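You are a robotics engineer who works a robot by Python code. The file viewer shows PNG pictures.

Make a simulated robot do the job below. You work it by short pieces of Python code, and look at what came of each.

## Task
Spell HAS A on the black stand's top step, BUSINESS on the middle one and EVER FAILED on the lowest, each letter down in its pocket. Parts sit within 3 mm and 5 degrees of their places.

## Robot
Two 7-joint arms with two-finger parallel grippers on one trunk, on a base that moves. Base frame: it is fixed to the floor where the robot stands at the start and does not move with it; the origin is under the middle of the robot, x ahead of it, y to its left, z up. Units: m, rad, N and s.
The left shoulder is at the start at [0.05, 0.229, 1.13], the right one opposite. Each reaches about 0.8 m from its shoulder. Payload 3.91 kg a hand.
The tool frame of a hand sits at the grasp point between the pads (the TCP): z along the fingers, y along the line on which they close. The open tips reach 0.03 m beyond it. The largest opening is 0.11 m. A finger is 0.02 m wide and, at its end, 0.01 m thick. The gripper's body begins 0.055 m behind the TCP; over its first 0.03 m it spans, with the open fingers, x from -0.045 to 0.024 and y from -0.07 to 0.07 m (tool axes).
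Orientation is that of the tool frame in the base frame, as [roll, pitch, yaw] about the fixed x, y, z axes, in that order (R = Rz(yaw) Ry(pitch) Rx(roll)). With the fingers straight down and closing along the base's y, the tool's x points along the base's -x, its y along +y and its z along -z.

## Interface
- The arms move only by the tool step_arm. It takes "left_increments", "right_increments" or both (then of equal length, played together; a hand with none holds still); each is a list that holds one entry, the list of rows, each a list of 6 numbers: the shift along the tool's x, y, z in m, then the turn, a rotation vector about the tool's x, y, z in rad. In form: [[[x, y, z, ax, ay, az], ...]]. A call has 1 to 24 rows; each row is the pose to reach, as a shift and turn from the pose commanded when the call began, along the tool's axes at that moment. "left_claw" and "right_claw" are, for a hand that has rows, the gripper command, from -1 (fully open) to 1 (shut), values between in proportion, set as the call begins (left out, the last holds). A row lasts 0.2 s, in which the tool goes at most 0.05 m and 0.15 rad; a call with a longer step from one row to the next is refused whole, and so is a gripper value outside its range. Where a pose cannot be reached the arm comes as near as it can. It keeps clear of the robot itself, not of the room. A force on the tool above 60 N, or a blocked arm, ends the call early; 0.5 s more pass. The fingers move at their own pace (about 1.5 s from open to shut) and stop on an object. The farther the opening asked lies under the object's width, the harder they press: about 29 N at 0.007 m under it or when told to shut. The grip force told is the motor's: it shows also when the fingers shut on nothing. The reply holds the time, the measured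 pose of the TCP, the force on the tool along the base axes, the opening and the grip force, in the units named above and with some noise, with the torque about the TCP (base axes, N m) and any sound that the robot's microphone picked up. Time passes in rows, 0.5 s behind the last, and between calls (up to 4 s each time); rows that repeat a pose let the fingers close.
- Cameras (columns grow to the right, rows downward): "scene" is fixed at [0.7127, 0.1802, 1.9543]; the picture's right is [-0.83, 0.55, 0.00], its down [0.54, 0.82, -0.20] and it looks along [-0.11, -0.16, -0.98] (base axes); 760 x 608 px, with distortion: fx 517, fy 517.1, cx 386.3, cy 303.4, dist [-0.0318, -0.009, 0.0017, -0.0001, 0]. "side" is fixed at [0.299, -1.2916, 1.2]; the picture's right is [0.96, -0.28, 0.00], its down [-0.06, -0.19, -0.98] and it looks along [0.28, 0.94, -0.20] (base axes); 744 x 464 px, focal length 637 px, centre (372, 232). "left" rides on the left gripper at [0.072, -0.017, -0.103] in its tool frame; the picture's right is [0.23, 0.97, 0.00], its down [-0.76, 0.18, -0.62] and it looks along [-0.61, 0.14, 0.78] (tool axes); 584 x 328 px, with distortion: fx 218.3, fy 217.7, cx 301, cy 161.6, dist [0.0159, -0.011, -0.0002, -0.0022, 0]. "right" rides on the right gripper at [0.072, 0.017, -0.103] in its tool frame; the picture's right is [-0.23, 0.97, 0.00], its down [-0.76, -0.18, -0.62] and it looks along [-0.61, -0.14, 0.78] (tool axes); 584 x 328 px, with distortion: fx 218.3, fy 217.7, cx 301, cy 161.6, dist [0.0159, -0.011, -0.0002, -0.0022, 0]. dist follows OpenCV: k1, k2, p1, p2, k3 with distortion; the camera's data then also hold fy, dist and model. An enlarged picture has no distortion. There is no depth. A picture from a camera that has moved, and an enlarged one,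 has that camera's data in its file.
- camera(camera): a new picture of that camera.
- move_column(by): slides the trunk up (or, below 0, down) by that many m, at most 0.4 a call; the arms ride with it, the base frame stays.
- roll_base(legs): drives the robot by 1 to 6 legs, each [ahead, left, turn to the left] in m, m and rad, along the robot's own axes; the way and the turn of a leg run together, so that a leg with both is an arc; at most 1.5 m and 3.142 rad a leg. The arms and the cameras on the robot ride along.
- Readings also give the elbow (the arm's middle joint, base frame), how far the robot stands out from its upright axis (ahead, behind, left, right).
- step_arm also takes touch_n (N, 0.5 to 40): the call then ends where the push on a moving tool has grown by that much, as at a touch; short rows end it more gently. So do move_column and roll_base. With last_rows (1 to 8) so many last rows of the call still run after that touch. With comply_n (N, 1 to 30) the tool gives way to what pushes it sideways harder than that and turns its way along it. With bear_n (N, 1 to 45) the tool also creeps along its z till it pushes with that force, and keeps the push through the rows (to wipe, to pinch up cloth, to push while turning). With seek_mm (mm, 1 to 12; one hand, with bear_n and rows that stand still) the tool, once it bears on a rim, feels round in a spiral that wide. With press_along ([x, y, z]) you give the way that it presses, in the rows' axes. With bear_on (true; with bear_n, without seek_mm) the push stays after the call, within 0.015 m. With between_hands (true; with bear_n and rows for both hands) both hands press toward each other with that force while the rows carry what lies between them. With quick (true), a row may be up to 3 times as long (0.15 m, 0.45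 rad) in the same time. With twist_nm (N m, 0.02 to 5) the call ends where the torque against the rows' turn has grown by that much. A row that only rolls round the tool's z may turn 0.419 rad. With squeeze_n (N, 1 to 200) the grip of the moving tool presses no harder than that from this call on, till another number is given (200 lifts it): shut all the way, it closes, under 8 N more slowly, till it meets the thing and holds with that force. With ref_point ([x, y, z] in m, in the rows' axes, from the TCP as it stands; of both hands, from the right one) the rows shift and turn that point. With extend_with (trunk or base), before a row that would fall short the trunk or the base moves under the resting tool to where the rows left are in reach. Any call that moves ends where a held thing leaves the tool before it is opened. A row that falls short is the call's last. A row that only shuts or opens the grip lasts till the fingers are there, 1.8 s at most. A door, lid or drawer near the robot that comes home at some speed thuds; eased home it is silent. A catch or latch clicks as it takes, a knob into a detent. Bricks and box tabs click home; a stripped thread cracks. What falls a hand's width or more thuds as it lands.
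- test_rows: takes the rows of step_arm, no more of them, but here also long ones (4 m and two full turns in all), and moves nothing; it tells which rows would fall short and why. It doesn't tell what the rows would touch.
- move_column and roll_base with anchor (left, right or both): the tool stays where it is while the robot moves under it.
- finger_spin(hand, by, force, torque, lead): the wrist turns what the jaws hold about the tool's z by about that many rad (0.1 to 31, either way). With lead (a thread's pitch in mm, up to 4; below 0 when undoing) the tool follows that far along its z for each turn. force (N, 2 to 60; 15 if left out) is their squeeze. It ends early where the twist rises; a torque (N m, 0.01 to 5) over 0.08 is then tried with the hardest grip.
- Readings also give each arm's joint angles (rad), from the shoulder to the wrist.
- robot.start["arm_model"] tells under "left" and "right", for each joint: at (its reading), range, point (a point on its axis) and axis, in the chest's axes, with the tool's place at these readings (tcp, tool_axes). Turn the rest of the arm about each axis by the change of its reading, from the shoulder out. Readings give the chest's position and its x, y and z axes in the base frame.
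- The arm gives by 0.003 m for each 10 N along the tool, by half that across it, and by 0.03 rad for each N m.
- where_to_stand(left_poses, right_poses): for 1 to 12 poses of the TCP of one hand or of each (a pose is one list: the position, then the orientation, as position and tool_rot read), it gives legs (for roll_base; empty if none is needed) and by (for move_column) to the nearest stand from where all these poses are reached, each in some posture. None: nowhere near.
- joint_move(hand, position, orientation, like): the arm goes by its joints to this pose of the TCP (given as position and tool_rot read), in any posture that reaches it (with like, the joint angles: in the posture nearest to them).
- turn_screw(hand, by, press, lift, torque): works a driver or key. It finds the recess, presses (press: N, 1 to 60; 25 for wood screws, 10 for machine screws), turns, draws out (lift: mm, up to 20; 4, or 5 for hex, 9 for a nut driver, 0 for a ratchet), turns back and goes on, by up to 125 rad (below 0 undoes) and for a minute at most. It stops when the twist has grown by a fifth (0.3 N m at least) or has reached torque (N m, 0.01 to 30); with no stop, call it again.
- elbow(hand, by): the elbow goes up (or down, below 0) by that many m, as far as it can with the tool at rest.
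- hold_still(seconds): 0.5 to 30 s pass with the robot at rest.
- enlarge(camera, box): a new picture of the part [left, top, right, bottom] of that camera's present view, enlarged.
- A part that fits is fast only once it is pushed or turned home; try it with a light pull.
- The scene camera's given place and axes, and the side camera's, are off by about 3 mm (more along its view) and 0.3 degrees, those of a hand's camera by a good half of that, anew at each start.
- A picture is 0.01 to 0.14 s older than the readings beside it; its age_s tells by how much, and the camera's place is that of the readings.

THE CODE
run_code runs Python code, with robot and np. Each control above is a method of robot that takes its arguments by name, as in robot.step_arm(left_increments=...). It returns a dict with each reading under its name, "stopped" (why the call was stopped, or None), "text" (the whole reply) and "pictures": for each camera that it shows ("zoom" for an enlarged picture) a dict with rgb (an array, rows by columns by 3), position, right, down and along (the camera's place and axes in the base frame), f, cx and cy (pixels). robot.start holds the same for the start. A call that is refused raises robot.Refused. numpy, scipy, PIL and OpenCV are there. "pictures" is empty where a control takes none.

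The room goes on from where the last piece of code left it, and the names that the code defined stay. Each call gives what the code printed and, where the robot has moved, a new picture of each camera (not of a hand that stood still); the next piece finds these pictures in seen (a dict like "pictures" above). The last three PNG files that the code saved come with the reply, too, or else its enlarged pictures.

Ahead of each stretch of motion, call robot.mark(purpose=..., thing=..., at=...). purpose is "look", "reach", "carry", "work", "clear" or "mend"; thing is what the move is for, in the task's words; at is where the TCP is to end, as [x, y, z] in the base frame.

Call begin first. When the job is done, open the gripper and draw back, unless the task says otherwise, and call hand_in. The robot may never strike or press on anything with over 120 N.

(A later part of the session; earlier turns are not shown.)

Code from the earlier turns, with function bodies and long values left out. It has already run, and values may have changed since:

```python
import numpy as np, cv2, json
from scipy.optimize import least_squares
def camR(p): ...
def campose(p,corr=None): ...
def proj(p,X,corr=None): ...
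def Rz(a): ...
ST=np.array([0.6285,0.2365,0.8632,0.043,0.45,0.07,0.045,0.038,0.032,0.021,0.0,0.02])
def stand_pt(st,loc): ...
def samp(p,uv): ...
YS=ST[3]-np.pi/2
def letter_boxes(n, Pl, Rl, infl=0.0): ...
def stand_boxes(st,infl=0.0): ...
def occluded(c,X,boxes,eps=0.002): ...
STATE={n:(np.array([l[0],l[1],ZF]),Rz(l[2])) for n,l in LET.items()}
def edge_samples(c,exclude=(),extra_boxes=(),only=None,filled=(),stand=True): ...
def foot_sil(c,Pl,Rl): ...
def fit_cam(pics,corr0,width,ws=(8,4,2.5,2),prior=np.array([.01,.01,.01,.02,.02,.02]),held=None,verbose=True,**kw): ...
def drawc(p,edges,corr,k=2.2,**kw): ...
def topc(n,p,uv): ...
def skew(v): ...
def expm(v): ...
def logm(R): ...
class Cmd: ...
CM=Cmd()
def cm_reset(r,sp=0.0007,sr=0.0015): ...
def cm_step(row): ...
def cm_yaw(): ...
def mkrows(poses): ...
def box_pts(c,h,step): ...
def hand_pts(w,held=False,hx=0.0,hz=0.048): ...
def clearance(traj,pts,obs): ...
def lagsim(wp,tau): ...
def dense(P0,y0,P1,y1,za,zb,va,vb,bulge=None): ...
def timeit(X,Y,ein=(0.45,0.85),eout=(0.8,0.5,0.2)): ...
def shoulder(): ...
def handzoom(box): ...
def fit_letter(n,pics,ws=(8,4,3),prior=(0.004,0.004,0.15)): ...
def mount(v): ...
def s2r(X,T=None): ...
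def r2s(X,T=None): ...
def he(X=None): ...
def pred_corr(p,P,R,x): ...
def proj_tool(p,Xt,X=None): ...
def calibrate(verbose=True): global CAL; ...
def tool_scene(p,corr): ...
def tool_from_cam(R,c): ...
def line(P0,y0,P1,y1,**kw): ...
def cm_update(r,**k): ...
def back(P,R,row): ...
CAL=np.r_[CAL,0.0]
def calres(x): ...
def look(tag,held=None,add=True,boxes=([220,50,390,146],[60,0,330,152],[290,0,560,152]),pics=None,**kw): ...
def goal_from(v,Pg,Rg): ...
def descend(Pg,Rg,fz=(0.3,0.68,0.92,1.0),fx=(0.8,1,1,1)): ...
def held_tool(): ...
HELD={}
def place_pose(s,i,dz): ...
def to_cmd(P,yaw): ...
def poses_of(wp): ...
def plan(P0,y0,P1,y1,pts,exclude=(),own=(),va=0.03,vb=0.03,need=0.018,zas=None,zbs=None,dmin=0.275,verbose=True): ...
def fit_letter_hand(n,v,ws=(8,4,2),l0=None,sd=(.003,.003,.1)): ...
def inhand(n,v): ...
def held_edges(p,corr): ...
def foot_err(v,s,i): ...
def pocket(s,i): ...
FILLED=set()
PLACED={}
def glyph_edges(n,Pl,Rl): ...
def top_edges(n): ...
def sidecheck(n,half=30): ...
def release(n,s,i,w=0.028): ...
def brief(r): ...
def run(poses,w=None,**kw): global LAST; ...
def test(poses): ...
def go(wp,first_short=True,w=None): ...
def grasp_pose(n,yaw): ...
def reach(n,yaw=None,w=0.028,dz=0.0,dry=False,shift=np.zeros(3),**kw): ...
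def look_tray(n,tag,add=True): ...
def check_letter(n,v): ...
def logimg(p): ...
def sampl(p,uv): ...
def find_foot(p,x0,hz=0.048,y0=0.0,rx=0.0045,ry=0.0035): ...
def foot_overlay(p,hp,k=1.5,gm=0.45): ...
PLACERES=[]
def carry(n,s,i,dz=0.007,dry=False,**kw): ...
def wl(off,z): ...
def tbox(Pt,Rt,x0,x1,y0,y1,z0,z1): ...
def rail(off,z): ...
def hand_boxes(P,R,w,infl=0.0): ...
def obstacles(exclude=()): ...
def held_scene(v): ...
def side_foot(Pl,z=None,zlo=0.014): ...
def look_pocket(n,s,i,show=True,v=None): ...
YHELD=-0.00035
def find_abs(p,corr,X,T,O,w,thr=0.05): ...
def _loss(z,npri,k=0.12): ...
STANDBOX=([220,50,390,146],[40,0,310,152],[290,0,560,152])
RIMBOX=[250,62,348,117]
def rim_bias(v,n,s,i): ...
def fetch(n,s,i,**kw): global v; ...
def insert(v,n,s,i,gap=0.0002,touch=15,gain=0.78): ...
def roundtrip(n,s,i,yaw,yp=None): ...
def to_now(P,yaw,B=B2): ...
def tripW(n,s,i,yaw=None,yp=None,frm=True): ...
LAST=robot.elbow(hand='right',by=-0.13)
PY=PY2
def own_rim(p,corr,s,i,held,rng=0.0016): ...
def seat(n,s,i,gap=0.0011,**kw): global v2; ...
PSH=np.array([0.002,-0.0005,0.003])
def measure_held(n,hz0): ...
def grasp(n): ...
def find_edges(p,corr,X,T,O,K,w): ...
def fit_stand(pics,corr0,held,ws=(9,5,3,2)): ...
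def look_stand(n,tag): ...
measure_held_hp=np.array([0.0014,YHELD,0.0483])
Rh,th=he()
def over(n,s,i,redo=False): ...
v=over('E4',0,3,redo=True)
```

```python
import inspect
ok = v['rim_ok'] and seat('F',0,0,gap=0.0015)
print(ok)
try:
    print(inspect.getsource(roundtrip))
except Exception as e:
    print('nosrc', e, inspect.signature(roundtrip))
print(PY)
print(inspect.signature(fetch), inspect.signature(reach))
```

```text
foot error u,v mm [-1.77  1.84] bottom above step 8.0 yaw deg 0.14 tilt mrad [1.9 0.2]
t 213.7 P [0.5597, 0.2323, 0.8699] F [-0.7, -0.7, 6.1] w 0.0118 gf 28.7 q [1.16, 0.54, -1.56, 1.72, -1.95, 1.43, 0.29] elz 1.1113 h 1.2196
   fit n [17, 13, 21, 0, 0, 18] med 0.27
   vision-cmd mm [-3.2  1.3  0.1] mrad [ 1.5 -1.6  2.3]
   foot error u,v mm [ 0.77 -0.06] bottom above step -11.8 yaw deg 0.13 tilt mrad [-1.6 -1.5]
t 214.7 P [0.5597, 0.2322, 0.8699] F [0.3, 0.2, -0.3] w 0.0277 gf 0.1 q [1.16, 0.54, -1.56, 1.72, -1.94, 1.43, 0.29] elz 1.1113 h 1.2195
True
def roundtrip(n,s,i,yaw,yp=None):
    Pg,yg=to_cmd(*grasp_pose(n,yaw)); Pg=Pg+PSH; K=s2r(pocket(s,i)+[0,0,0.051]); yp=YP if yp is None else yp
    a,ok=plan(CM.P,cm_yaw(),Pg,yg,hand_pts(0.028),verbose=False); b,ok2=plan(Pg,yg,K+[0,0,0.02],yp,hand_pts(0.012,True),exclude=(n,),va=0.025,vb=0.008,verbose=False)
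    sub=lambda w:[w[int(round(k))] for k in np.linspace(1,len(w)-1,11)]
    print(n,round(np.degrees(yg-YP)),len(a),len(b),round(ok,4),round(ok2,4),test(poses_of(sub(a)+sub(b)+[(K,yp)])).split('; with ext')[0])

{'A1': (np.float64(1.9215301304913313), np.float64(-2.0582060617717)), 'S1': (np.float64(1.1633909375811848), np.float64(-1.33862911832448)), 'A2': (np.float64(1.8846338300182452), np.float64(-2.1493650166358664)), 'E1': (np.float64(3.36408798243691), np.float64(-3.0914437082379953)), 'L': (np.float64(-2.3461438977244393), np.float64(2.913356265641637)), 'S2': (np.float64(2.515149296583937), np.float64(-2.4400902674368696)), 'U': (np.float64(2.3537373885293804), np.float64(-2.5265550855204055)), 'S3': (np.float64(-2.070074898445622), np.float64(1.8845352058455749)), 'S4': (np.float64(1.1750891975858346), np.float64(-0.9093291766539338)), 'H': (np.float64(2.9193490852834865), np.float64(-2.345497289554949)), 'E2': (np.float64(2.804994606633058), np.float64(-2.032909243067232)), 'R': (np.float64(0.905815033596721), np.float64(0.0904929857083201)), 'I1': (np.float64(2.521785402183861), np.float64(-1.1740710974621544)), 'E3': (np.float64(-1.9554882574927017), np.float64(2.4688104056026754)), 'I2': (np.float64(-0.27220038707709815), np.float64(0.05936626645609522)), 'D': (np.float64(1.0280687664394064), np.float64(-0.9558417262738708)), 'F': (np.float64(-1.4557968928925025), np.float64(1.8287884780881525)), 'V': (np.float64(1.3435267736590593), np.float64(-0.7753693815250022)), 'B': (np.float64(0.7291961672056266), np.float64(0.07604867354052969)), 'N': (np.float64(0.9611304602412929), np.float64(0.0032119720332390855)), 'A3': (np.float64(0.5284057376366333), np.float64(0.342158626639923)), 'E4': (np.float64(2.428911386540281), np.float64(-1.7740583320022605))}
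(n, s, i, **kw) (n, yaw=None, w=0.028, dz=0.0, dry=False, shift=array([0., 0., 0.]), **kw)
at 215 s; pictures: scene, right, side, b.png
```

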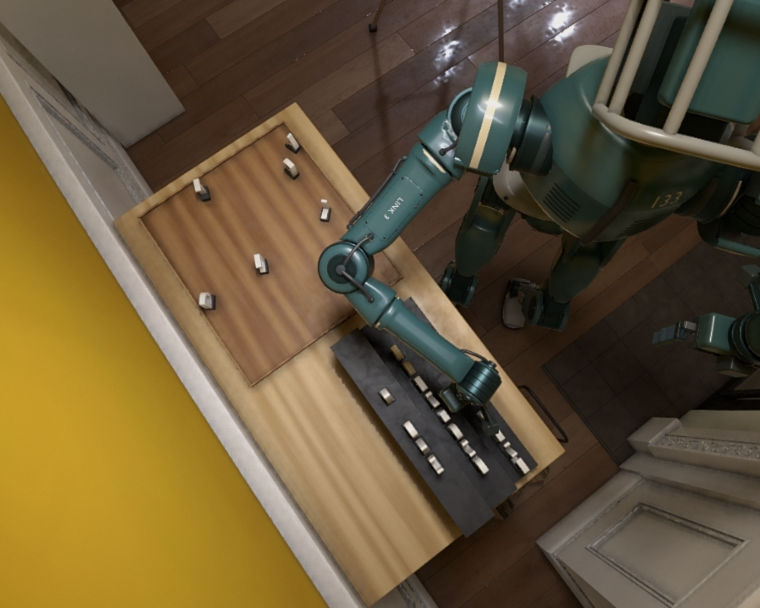

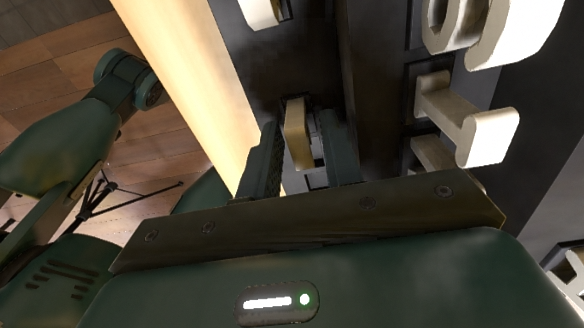

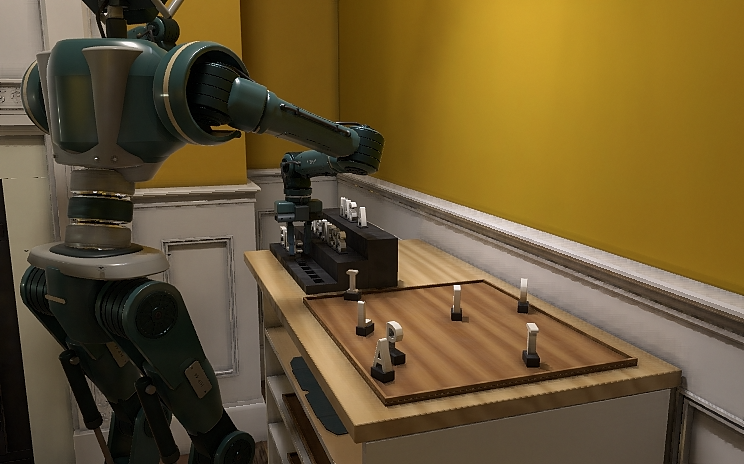

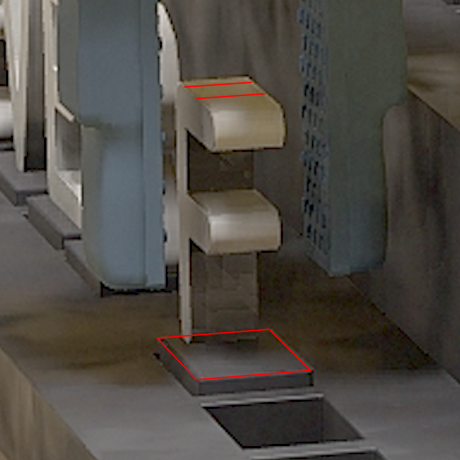

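```python
roundtrip('A1',0,-1,PY['A1'][0])
print({k:STATE[k] for k in ['A1','I1','L','E3','D','P','T']})
```

```text
A1 18 21 20 0.0003 0.0018 every row is in reach
{'A1': (array([ 0.5606, -0.4552,  0.8212]), array([[-0.3436, -0.9391,  0.    ],
       [ 0.9391, -0.3436,  0.    ],
       [ 0.    ,  0.    ,  1.    ]])), 'I1': (array([ 0.6172, -0.0662,  0.8212]), array([[ 0.814 ,  0.5809,  0.    ],
       [-0.5809,  0.814 ,  0.    ],
       [ 0.    ,  0.    ,  1.    ]])), 'L': (array([ 0.5878, -0.2649,  0.8212]), array([[ 0.7   , -0.7142,  0.    ],
       [ 0.7142,  0.7   ,  0.    ],
       [ 0.    ,  0.    ,  1.    ]])), 'E3': (array([ 0.7745, -0.2372,  0.8212]), array([[ 0.3753, -0.9269,  0.    ],
       [ 0.9269,  0.3753,  0.    ],
       [ 0.    ,  0.    ,  1.    ]])), 'D': (array([ 0.9171, -0.2328,  0.8212]), array([[-0.5165,  0.8563,  0.    ],
       [-0.8563, -0.5165,  0.    ],
       [ 0.    ,  0.    ,  1.    ]])), 'P': (array([ 0.598 , -0.3991,  0.8212]), array([[ 0.23  ,  0.9732,  0.    ],
       [-0.9732,  0.23  ,  0.    ],
       [ 0.    ,  0.    ,  1.    ]])), 'T': (array([ 0.7981, -0.468 ,  0.8212]), array([[ 0.3154, -0.949 ,  0.    ],
       [ 0.949 ,  0.3154,  0.    ],
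       [ 0.    ,  0.    ,  1.    ]]))}
at 215 s; pictures: scene, side
```

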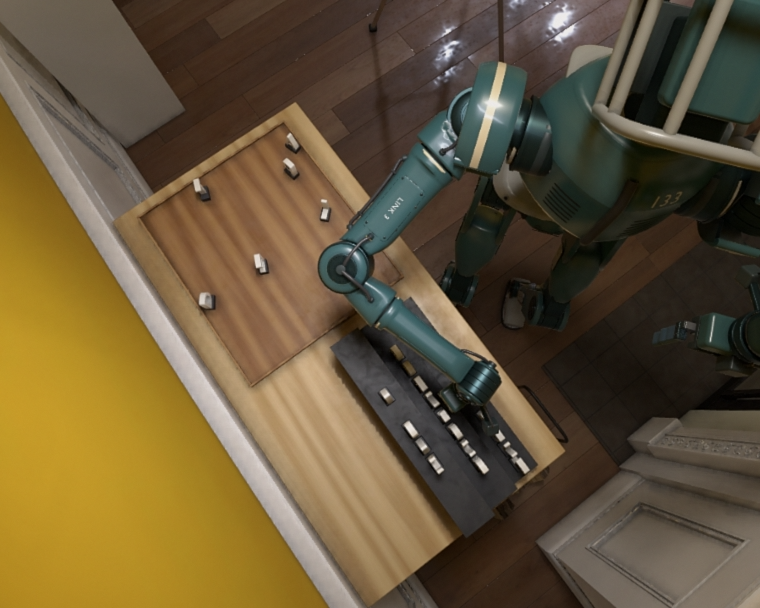

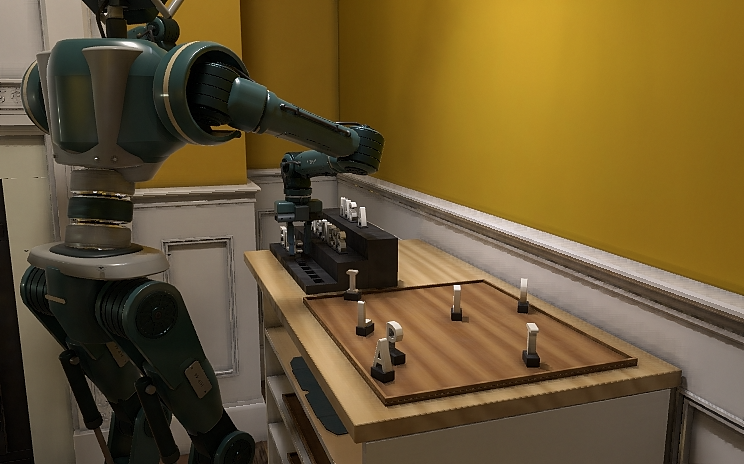

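```python
print(fetch('A1',0,-1,shift=PSH))
```

```text
plan rows 21 za 0.966 zb 0.995 bulge [ 0.07 -0.  ] slack 0.0003 {'E1': 19.2, 'I2': 9.5, 'F': 3.3, 'N': 9.5, 'step0': 19.6, 'step1': 4.1, 'A1': 4.1}
   every row is in reach
t 219.4 P [0.56, -0.4574, 0.8682] F [1.1, -0.3, 0.2] w 0.0277 gf 0.0 q [1.29, 2.36, -2.15, 1.68, -1.41, 0.79, -2.02] elz 1.2648 h 1.2202
   before closing [ 0.7  0.  48.3] [0.33 0.18 0.63]
   pick residual [0.1 0.8 0. ]
t 220.1 P [0.5612, -0.4567, 0.8681] F [0.0, -0.1, 0.0] w 0.012 gf 29.7 q [1.29, 2.36, -2.15, 1.68, -1.41, 0.79, -2.02] elz 1.2685 h 1.2202
   held [-0.3 -0.4 48.3] [ 0.34 -0.21  0.65]
plan rows 20 za 0.975 zb 0.996 bulge [ 0.07 -0.  ] slack 0.0003 {'S1': 18.3, 'F': 8.8, 'step1': 16.0, 'step0': 7.7}
   every row is in reach
t 224.6 P [0.5601, 0.1932, 0.8906] F [-0.1, -0.3, -0.2] w 0.012 gf 29.0 q [0.96, 0.65, -1.29, 1.89, -2.05, 1.61, 0.24] elz 1.0737 h 1.2197
   fit n [19, 15, 18, 0, 7, 32] med 0.53
   vision-cmd mm [-3.5  1.2 -1.7] mrad [0.7 5.3 1.7]
   rim {'+v': (0.1, 0.43, 15), '+u': (-0.2, 0.38, 53)}
   rim {'+v': (-0.3, 0.43, 15), '+u': (-0.2, 0.38, 54)}
   side: dz 1.1 du -0.4 (0.66, 0.04)
   foot error u,v mm [-1.11  0.12] bottom above step 7.0 yaw deg 0.09 tilt mrad [ 5.3 -0.7]
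   foot-cmd [-3.8  0.9 -1.7] hp [ 0.1 -0.3 47.2]
True
at 225 s; pictures: scene, right, side, a.png
```

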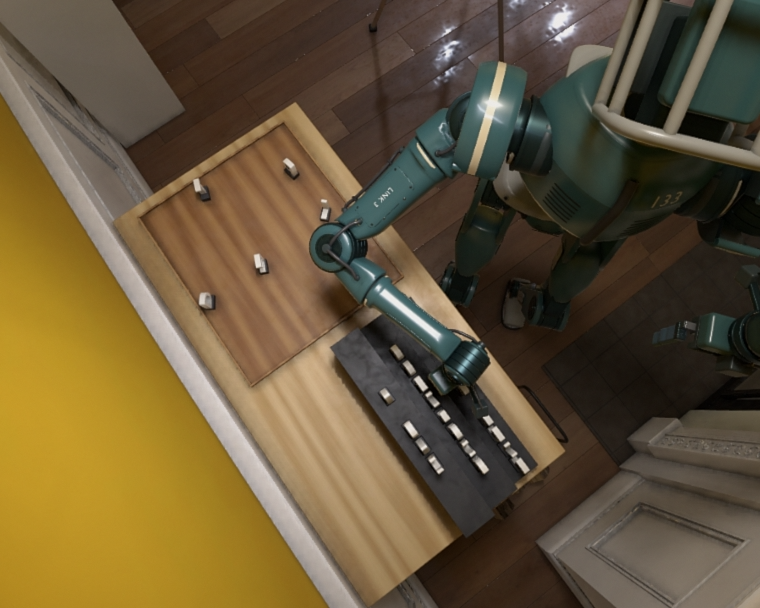

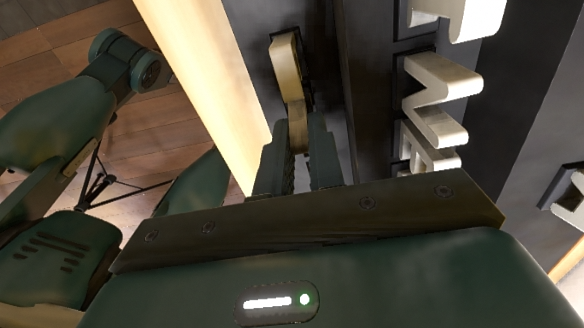

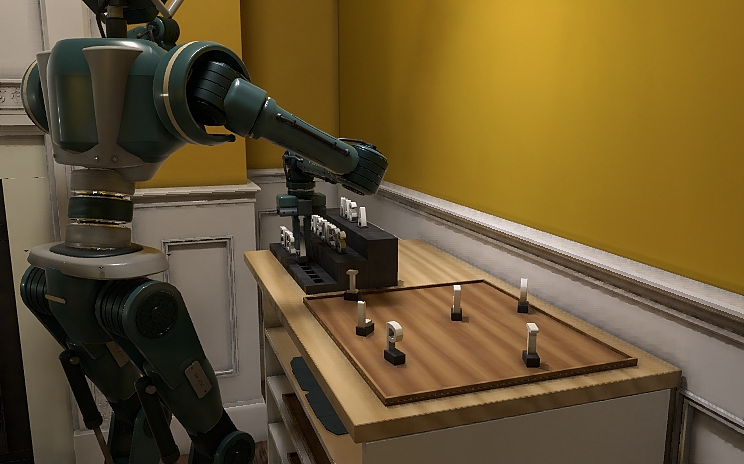

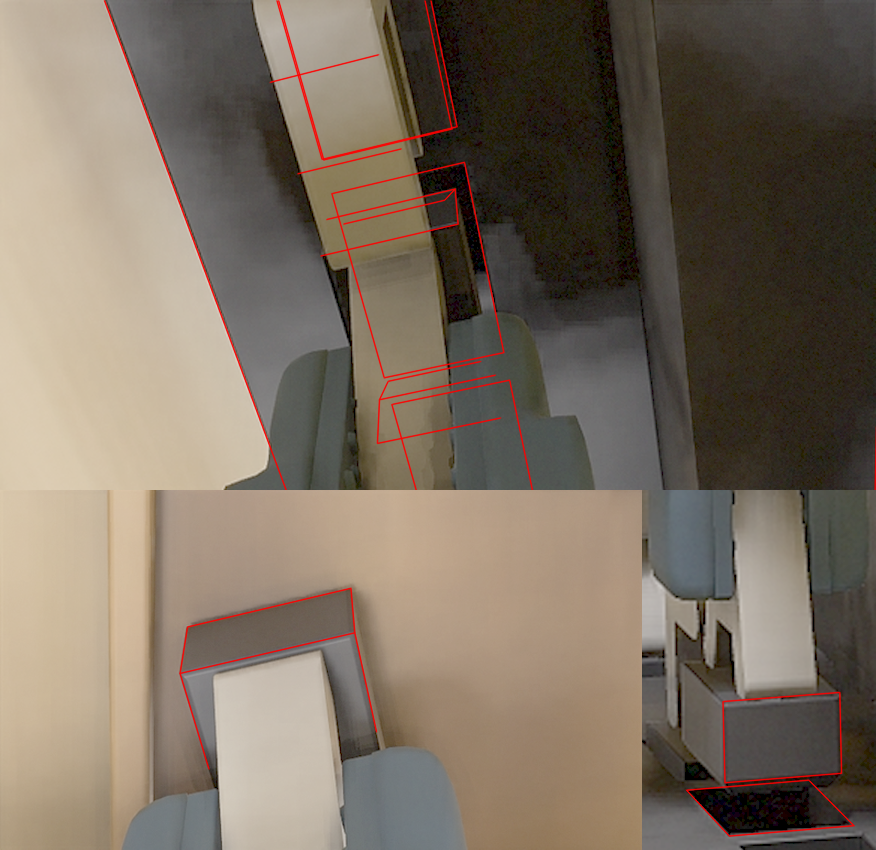

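```python
print(v['rim_ok'])
if v['rim_ok'] and seat('A1',0,-1,gap=0.0015):
    roundtrip('I1',0,-2,PY['I1'][0])
    print(fetch('I1',0,-2,shift=PSH))
```

```text
True
   foot error u,v mm [-1.11  0.12] bottom above step 7.0 yaw deg 0.09 tilt mrad [ 5.3 -0.7]
t 225.9 P [0.5619, 0.1929, 0.8702] F [-0.5, -1.1, 3.5] w 0.012 gf 29.5 q [0.94, 0.64, -1.31, 1.85, -2.08, 1.57, 0.23] elz 1.0713 h 1.2198
   fit n [12, 13, 16, 0, 0, 19] med 0.14
   vision-cmd mm [-2.7  1.   0.7] mrad [-0.7  1.   0.7]
   foot error u,v mm [0.75 0.02] bottom above step -11.2 yaw deg 0.04 tilt mrad [1.  0.7]
t 226.5 P [0.5623, 0.1931, 0.8684] F [0.0, -0.3, 0.3] w 0.0277 gf 0.1 q [0.93, 0.64, -1.31, 1.85, -2.09, 1.57, 0.23] elz 1.0681 h 1.2197
I1 52 12 11 0.0002 0.0012 every row is in reach
plan rows 12 za 0.937 zb 0.996 bulge [0. 0.] slack 0.0002 {'A1': 3.6, 'E1': 10.3, 'F': 14.7, 'N': 10.3, 'step1': 5.0, 'I1': 5.0}
   every row is in reach
t 229.3 P [0.6164, -0.0679, 0.8683] F [-0.2, 0.5, 0.3] w 0.0277 gf 0.0 q [0.72, 1.54, -1.33, 2.2, -1.98, 1.11, -1.06] elz 1.1973 h 1.2197
   before closing [-0.4  0.1 48.3] [0.46 0.19 0.69]
   pick residual [0.6 0.1 0. ]
t 230.1 P [0.6174, -0.0679, 0.8696] F [-1.0, -0.2, 0.1] w 0.0113 gf 28.4 q [0.72, 1.54, -1.33, 2.21, -1.98, 1.11, -1.06] elz 1.1997 h 1.2197
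   held [-0.2 -0.3 48.3] [ 0.47 -0.27  0.68]
plan rows 11 za 0.961 zb 0.966 bulge [0. 0.] slack 0.0016 {'step0': 7.6, 'step1': 15.5, 'A1': 8.7}
   every row is in reach
t 232.8 P [0.5625, 0.155, 0.8916] F [0.3, 0.0, -0.9] w 0.0113 gf 28.9 q [0.94, 0.77, -1.3, 2.0, -2.04, 1.59, 0.25] elz 1.0843 h 1.2178
   fit n [17, 16, 22, 0, 3, 32] med 0.48
   vision-cmd mm [-2.9  1.7 -1.8] mrad [1.4 4.  3.8]
   rim {'+v': (0.15, 0.44, 48)}
   rim {'+v': (-0.15, 0.43, 48)}
   side: dz -0.5 du -0.5 (0.52, -0.34)
   foot error u,v mm [0.1  0.16] bottom above step 5.3 yaw deg 0.22 tilt mrad [ 4.  -1.4]
   foot-cmd [-3.1  1.4 -1.8] hp [-0.3 -0.3 48.8]
True
at 233 s; pictures: scene, right, side, b.png, a.png
```

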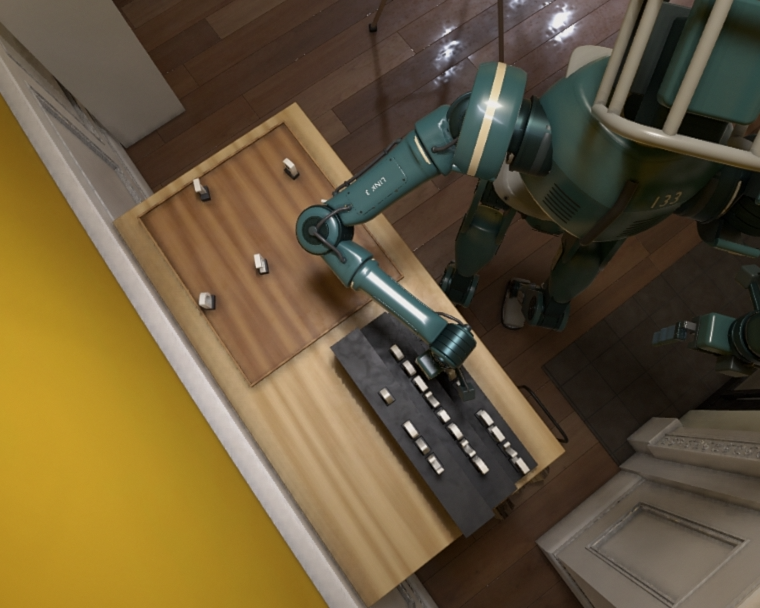

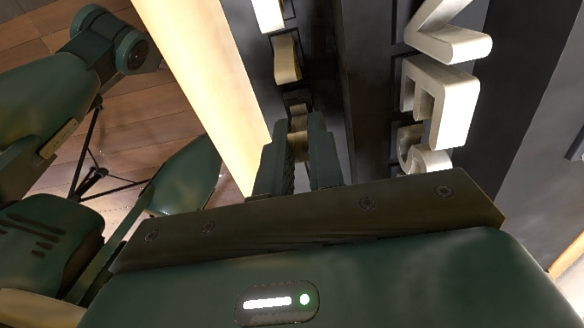

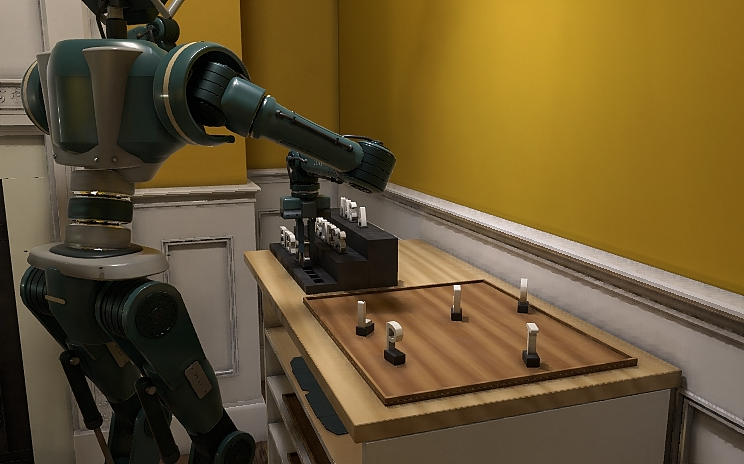

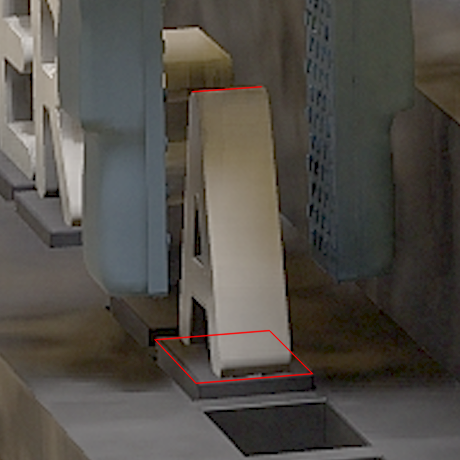

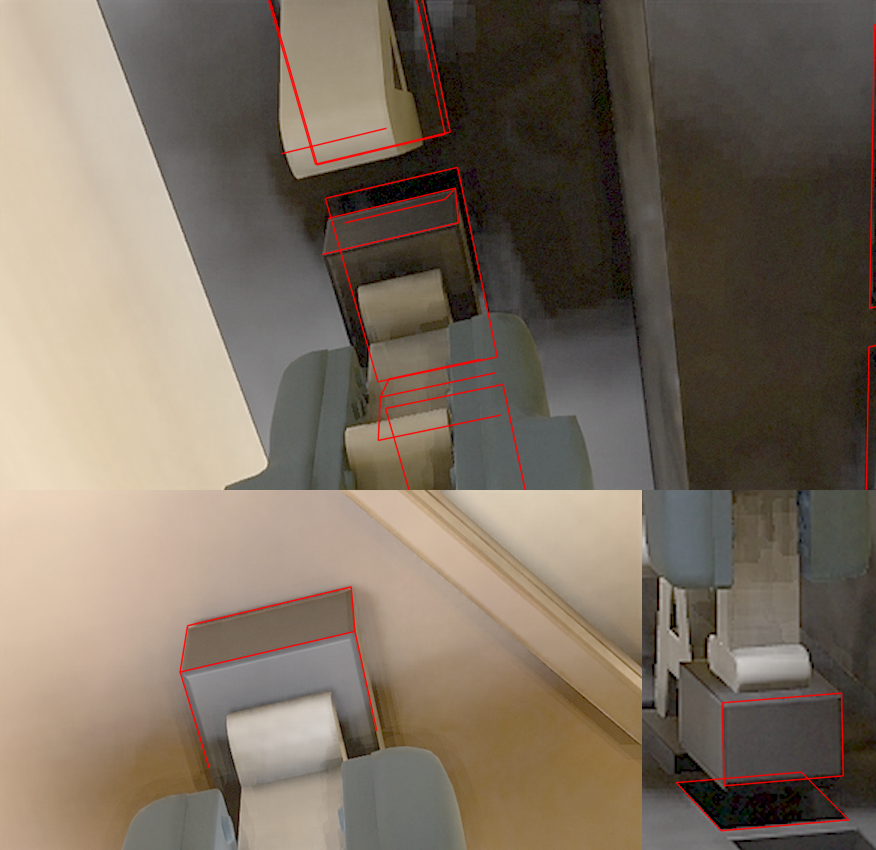

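```python
if seat('I1',0,-2,gap=0.0015):
    for y in (PY['L'][0], PY['L'][0]+2*np.pi):
        roundtrip('L',0,-3,y)
print(robot.start['arm_model']['right'])
```

```text
foot error u,v mm [0.1  0.16] bottom above step 5.3 yaw deg 0.22 tilt mrad [ 4.  -1.4]
t 234.2 P [0.5616, 0.1545, 0.8721] F [-0.1, 0.7, 4.0] w 0.0113 gf 29.1 q [0.92, 0.77, -1.32, 1.97, -2.08, 1.55, 0.23] elz 1.0797 h 1.2179
   fit n [14, 13, 18, 0, 0, 17] med 0.23
   vision-cmd mm [-2.6  1.6  0.3] mrad [ 1.4 -0.8  3.5]
   foot error u,v mm [0.6  0.29] bottom above step -11.6 yaw deg 0.2 tilt mrad [-0.8 -1.4]
t 235.2 P [0.5615, 0.1544, 0.8721] F [-1.2, 0.2, 0.3] w 0.0286 gf 0.1 q [0.92, 0.77, -1.32, 1.97, -2.08, 1.55, 0.23] elz 1.0761 h 1.2178
L -227 32 32 0.0007 0.002 every row is in reach
L 133 21 21 0.002 0.0012 right hand would fall short: row 10, 12, 22, 23 (row 10: joint 7 at its end (1 is at the shoulder); short by 0.027 m and 0.087 rad; another posture of the arm reaches the last pose
{'at': [1.39591, 1.12521, -0.95731, 2.03889, -1.42541, 2.00992, -2.21831], 'range': [[-1.15192, 2.96706], [-0.40143, 2.56563], [-2.56563, 2.56563], [0.03491, 2.51327], [-2.86234, 2.86234], [-2.00713, 2.00713], [-3.00197, 3.00197]], 'point': [[0.05, -0.1646, 0.0], [0.05, -0.229, 0.0], [0.0895, -0.3129, -0.007], [0.1981, -0.5017, -0.0145], [0.2656, -0.4453, 0.029], [0.377, -0.2981, 0.1157], [0.377, -0.2981, 0.0607]], 'axis': [[0.0, -1.0, 0.0], [-0.1739, 0.0, -0.9848], [0.4245, -0.9023, -0.075], [-0.3693, -0.2481, 0.8956], [0.5463, 0.7216, 0.4252], [-0.7974, 0.6035, 0.0001], [-0.0001, 0.0001, -1.0]], 'slides': [False, False, False, False, False, False, False], 'tcp': [0.377, -0.2981, -0.0743], 'tool_axes': [[-1.0, 0.0004, 0.0001], [0.0004, 1.0, 0.0001], [-0.0001, 0.0001, -1.0]]}
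at 235 s; pictures: scene, right, side, b.png
```

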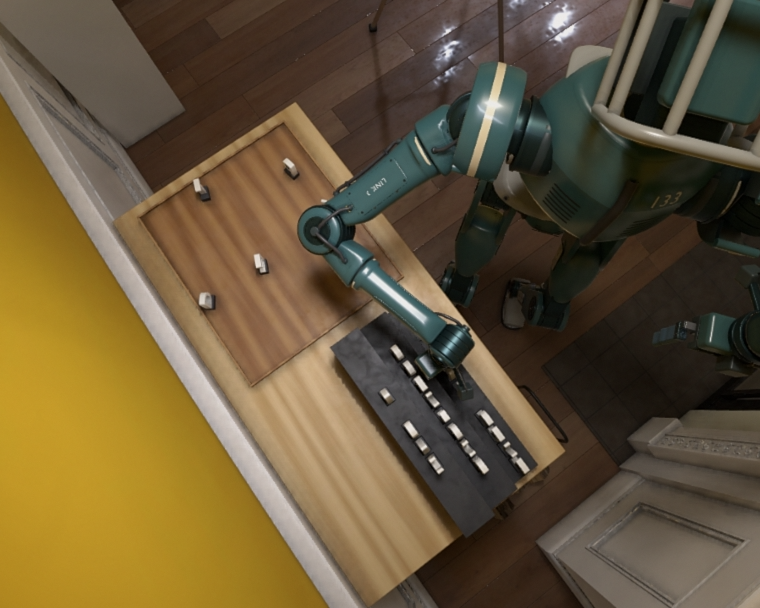

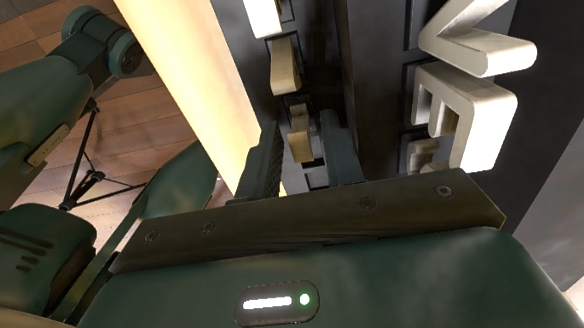

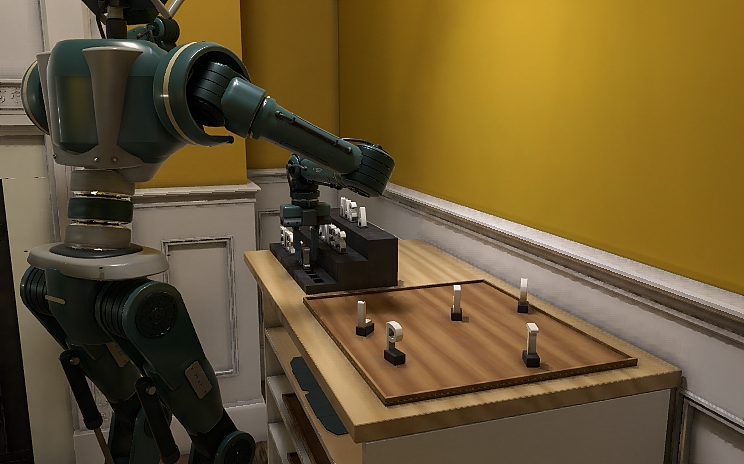

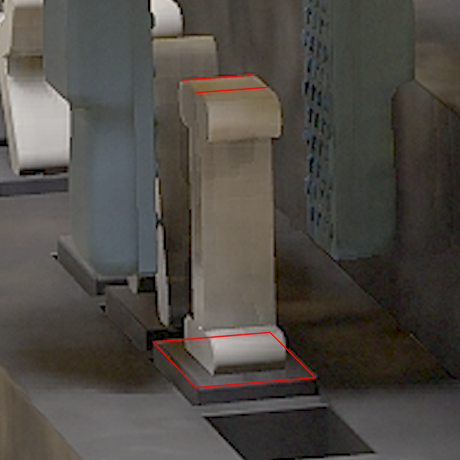

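```python
print(fetch('L',0,-3,shift=PSH))
```

```text
plan rows 32 za 0.969 zb 0.951 bulge [0.06 0.  ] slack 0.0007 {'A1': 14.9, 'S1': 18.7, 'E1': 12.0, 'S2': 12.0, 'I1': 3.7, 'step1': 6.6, 'L': 6.2}
   every row is in reach
   cut 24 9
t 240.6 P [0.6197, -0.1729, 0.9529] F [0.7, -0.7, 0.5] w 0.0286 gf 0.0 q [0.72, 2.05, -1.29, 2.31, -1.63, 0.96, 2.58] elz 1.3175 h 1.2173
t 243.3 P [0.5823, -0.2715, 0.8675] F [0.2, -0.5, 0.6] w 0.0286 gf 0.2 q [1.58, 2.29, -2.18, 2.15, -1.94, 1.07, 3.0] elz 1.2075 h 1.2182
   before closing [-8.5 -0.1 48.3] [ 0.46 -0.02  0.44]
   pick residual [0.8 1.2 0. ]
t 243.8 P [0.5822, -0.2715, 0.8674] F [-0.7, 0.0, 0.2] w 0.0115 gf 28.7 q [1.57, 2.29, -2.18, 2.15, -1.94, 1.07, 3.01] elz 1.2075 h 1.2181
   held [-9.  -0.2 48.3] [ 0.43 -0.13  0.49]
plan rows 32 za 0.931 zb 0.966 bulge [0.06 0.  ] slack 0.0002 {'step1': 15.7, 'I1': 9.3, 'step0': 7.7}
   every row is in reach
   cut 8 24
t 245.8 P [0.6204, -0.1789, 0.9364] F [-0.6, 0.8, -0.4] w 0.0113 gf 29.2 q [1.51, 2.03, -1.89, 2.28, -1.79, 1.28, 2.48] elz 1.2194 h 1.2171
t 251.0 P [0.5638, 0.1235, 0.8904] F [0.2, 0.3, -0.6] w 0.0113 gf 28.9 q [1.42, 0.87, -1.89, 2.08, -1.88, 1.24, 0.37] elz 1.1822 h 1.2202
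   fit n [13, 15, 18, 0, 1, 32] med 0.47
   vision-cmd mm [-2.6  1.  -2.1] mrad [1.2 2.7 1.3]
   rim {'+v': (0.3, 0.44, 15)}
   rim {'+v': (-0.3, 0.44, 15), '+u': (-0.2, 0.5, 4)}
   side: dz 1.8 du -0.3 (0.55, -0.15)
   foot error u,v mm [0.03 0.34] bottom above step 7.4 yaw deg 0.08 tilt mrad [ 2.7 -1.2]
   foot-cmd [-2.7  0.5 -2.1] hp [-8.3 -0.3 46.5]
True
at 251 s; pictures: scene, right, side, a.png
```

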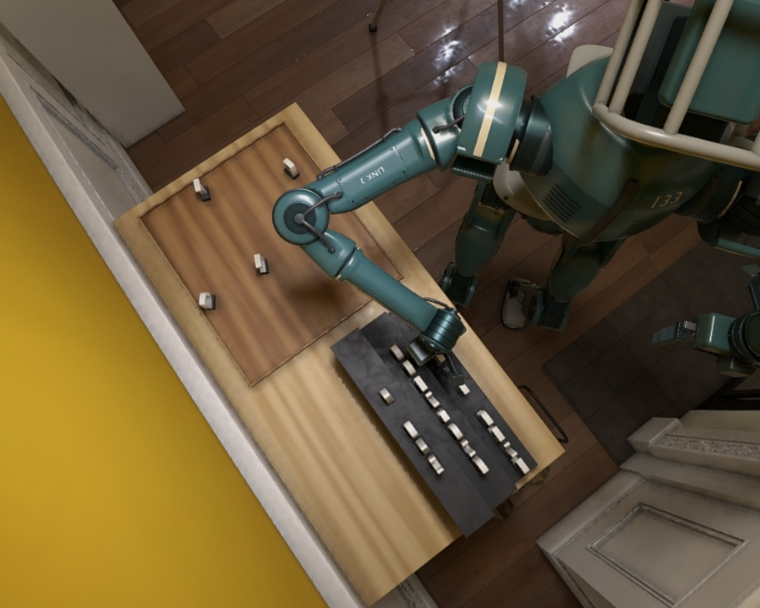

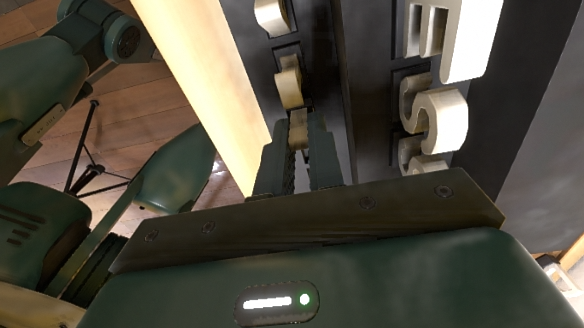

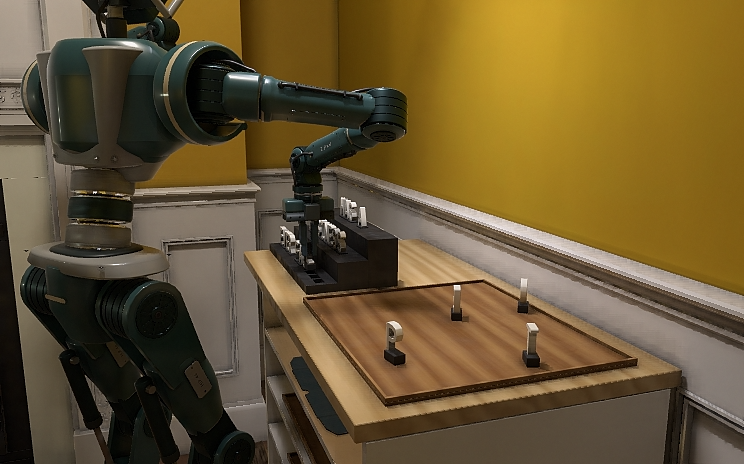

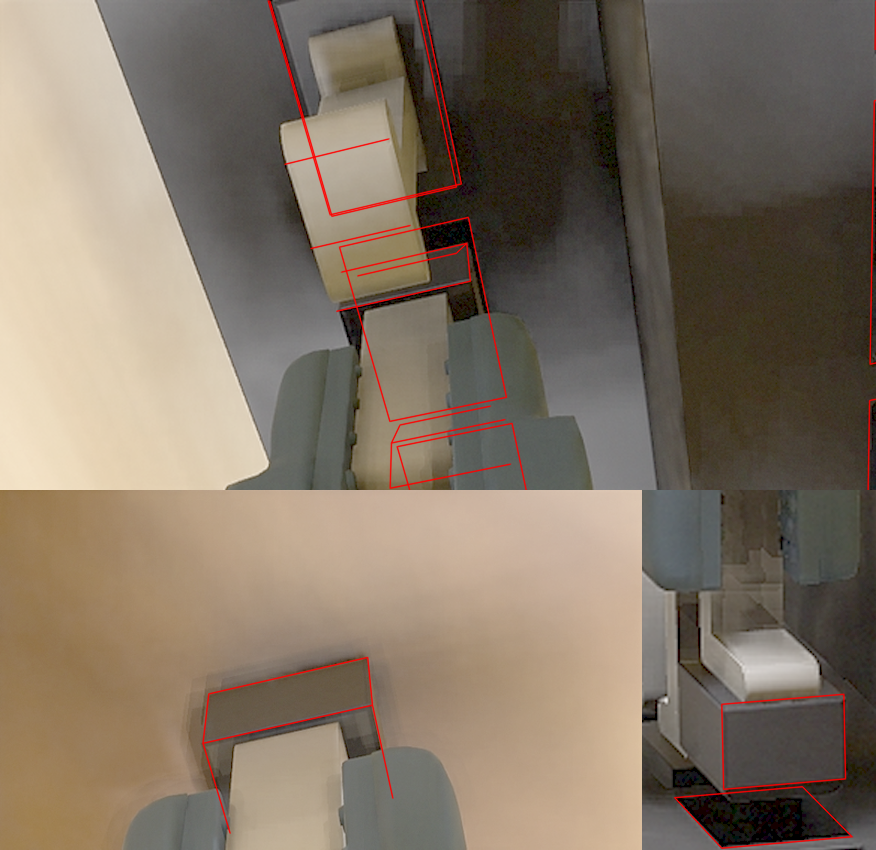

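```python
print(v['rim_ok'])
if v['rim_ok'] and seat('L',0,-3,gap=0.0015):
    roundtrip('E3',0,-4,PY['E3'][0]); roundtrip('E3',0,-4,PY['E3'][0]+2*np.pi)
```

```text
True
   foot error u,v mm [0.03 0.34] bottom above step 7.4 yaw deg 0.08 tilt mrad [ 2.7 -1.2]
t 252.4 P [0.5646, 0.1249, 0.8701] F [-0.1, 0.1, 5.1] w 0.0113 gf 29.4 q [1.38, 0.85, -1.91, 2.05, -1.92, 1.21, 0.37] elz 1.1697 h 1.2203
   fit n [12, 13, 17, 0, 0, 19] med 0.32
   vision-cmd mm [-2.2  0.7  0.3] mrad [-0.3 -1.4 -0.1]
   foot error u,v mm [0.6  0.23] bottom above step -11.4 yaw deg -0.01 tilt mrad [-1.4  0.3]
t 253.4 P [0.5647, 0.1248, 0.87] F [0.0, -0.3, 0.7] w 0.0282 gf 0.1 q [1.38, 0.85, -1.91, 2.05, -1.92, 1.21, 0.37] elz 1.1697 h 1.2201
E3 -205 30 29 0.0002 0.0002 every row is in reach
E3 155 24 23 0.0016 0.0019 right hand would fall short: row 9, 10, 11, 12, 13 (row 9: joint 7 at its end (1 is at the shoulder); short by 0.045 m and 0.279 rad; another posture of the arm reaches the last pose
at 253 s; pictures: scene, right, side, b.png
```

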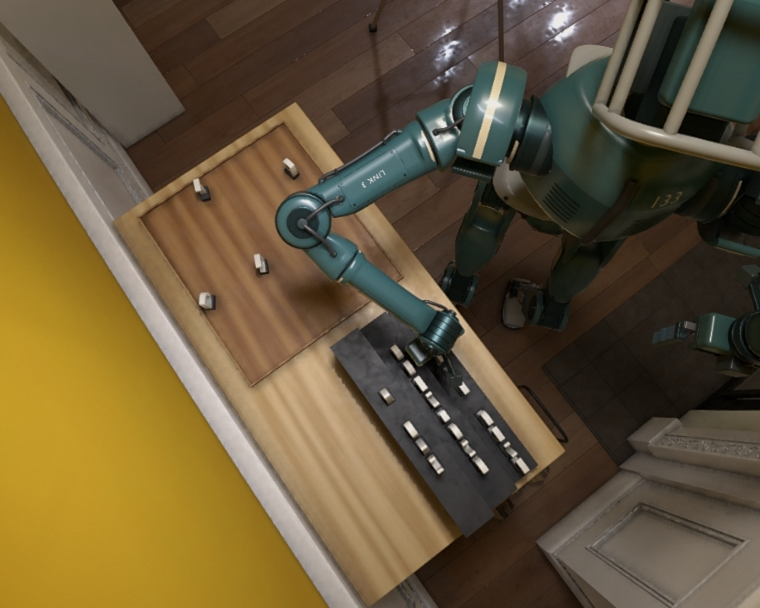

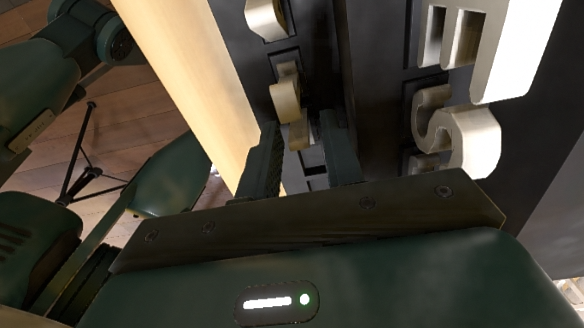

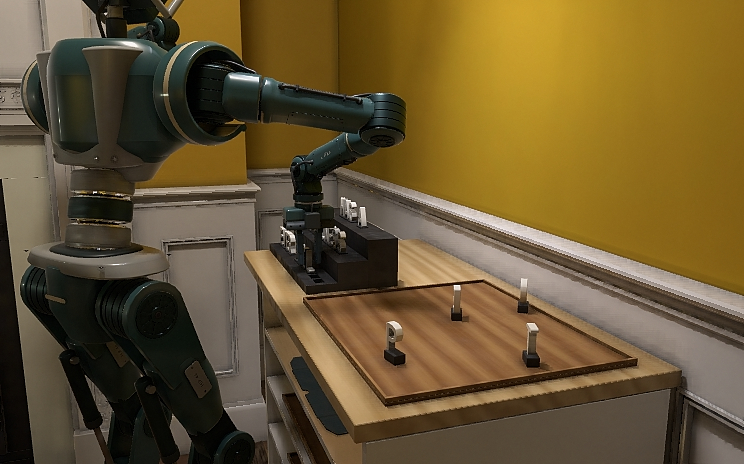

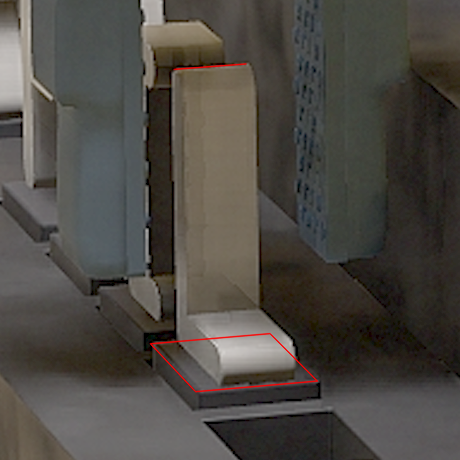

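```python
from PIL import Image
ims=[]
for cam,box in (('side',[432,278,482,328]),('side',[498,272,548,322]),('scene',[236,239,286,289]),('scene',[182,275,232,325])):
    p=robot.enlarge(camera=cam,box=box)['pictures']['zoom']
    ims.append(np.array(Image.fromarray(p['rgb']).resize((400,400))))
Image.fromarray(np.vstack([np.hstack(ims[:2]),np.hstack(ims[2:])])).save('c.png')
```

```text
at 253 s; pictures: c.png
```

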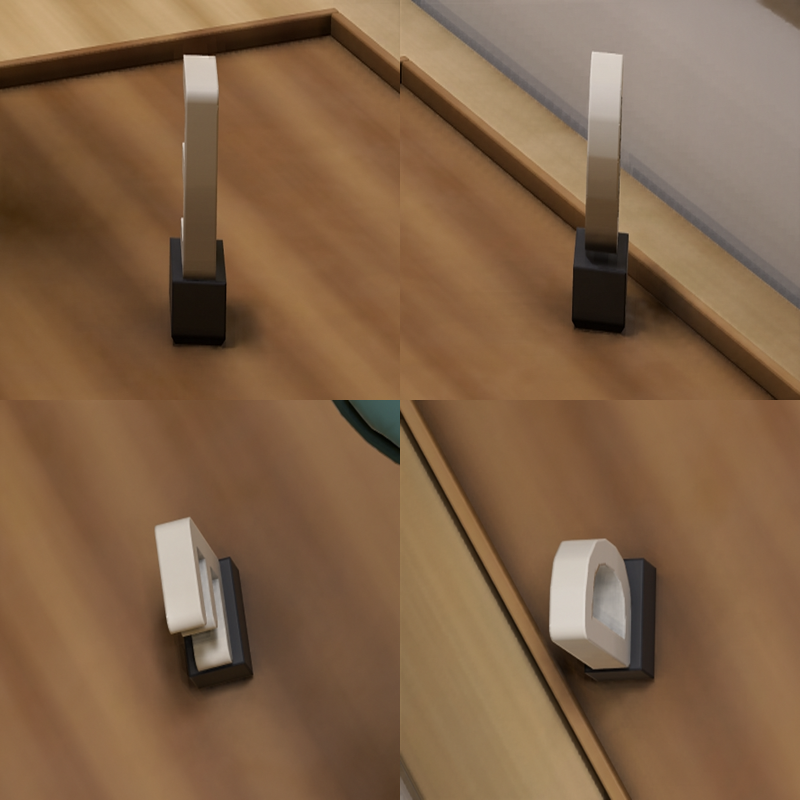

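```python
print(fetch('E3',0,-4,shift=PSH))
```

```text
plan rows 30 za 0.966 zb 0.951 bulge [0. 0.] slack 0.0002 {'S1': 10.0, 'E1': 14.7, 'L': 4.3, 'S2': 10.0, 'I1': 11.4, 'step0': 19.7, 'step1': 4.9, 'E3': 6.0}
   every row is in reach
   cut 24 6
t 258.7 P [0.7451, -0.1869, 0.9508] F [-0.1, 0.6, 0.4] w 0.0282 gf 0.1 q [1.52, 1.77, -1.79, 1.82, -1.63, 1.31, 2.29] elz 1.2159 h 1.2202
t 260.2 P [0.7742, -0.2391, 0.8694] F [0.4, 0.9, 0.8] w 0.0282 gf 0.0 q [1.39, 1.67, -1.94, 1.52, -1.51, 1.02, 2.49] elz 1.2154 h 1.2202
   before closing [-1.7  0.2 48.3] [ 0.39 -0.04  0.5 ]
   pick residual [0.1 1.8 0. ]
t 261.0 P [0.774, -0.2392, 0.8695] F [-0.8, 0.9, 0.2] w 0.0117 gf 29.3 q [1.39, 1.67, -1.94, 1.52, -1.51, 1.02, 2.49] elz 1.215 h 1.2202
   held [-1.9 -0.3 48.3] [ 0.41 -0.11  0.47]
plan rows 29 za 0.931 zb 0.966 bulge [0. 0.] slack 0.0003 {'step1': 16.1, 'L': 8.4, 'step0': 7.8}
   every row is in reach
   cut 5 24
t 262.5 P [0.7422, -0.1923, 0.9348] F [-0.4, 1.0, 0.1] w 0.0117 gf 28.9 q [1.43, 1.77, -1.76, 1.81, -1.62, 1.25, 2.24] elz 1.2168 h 1.2172
t 267.8 P [0.5679, 0.0784, 0.8903] F [0.3, -0.4, 0.3] w 0.0117 gf 28.7 q [1.39, 1.03, -1.89, 2.19, -1.93, 1.24, 0.32] elz 1.1848 h 1.2186
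   fit n [18, 15, 23, 0, 4, 33] med 0.36
   vision-cmd mm [-1.7  0.9 -1.5] mrad [-0.5  3.2  1. ]
   rim {'+v': (-0.05, 0.46, 48)}
   rim {'+v': (-0.15, 0.46, 48)}
   side: dz 0.2 du -0.3 (0.44, -0.14)
   foot error u,v mm [ 0.44 -0.02] bottom above step 6.5 yaw deg 0.06 tilt mrad [3.3 0.5]
   foot-cmd [-1.9  0.7 -1.5] hp [-1.8 -0.3 48.1]
True
at 268 s; pictures: scene, right, side, a.png
```

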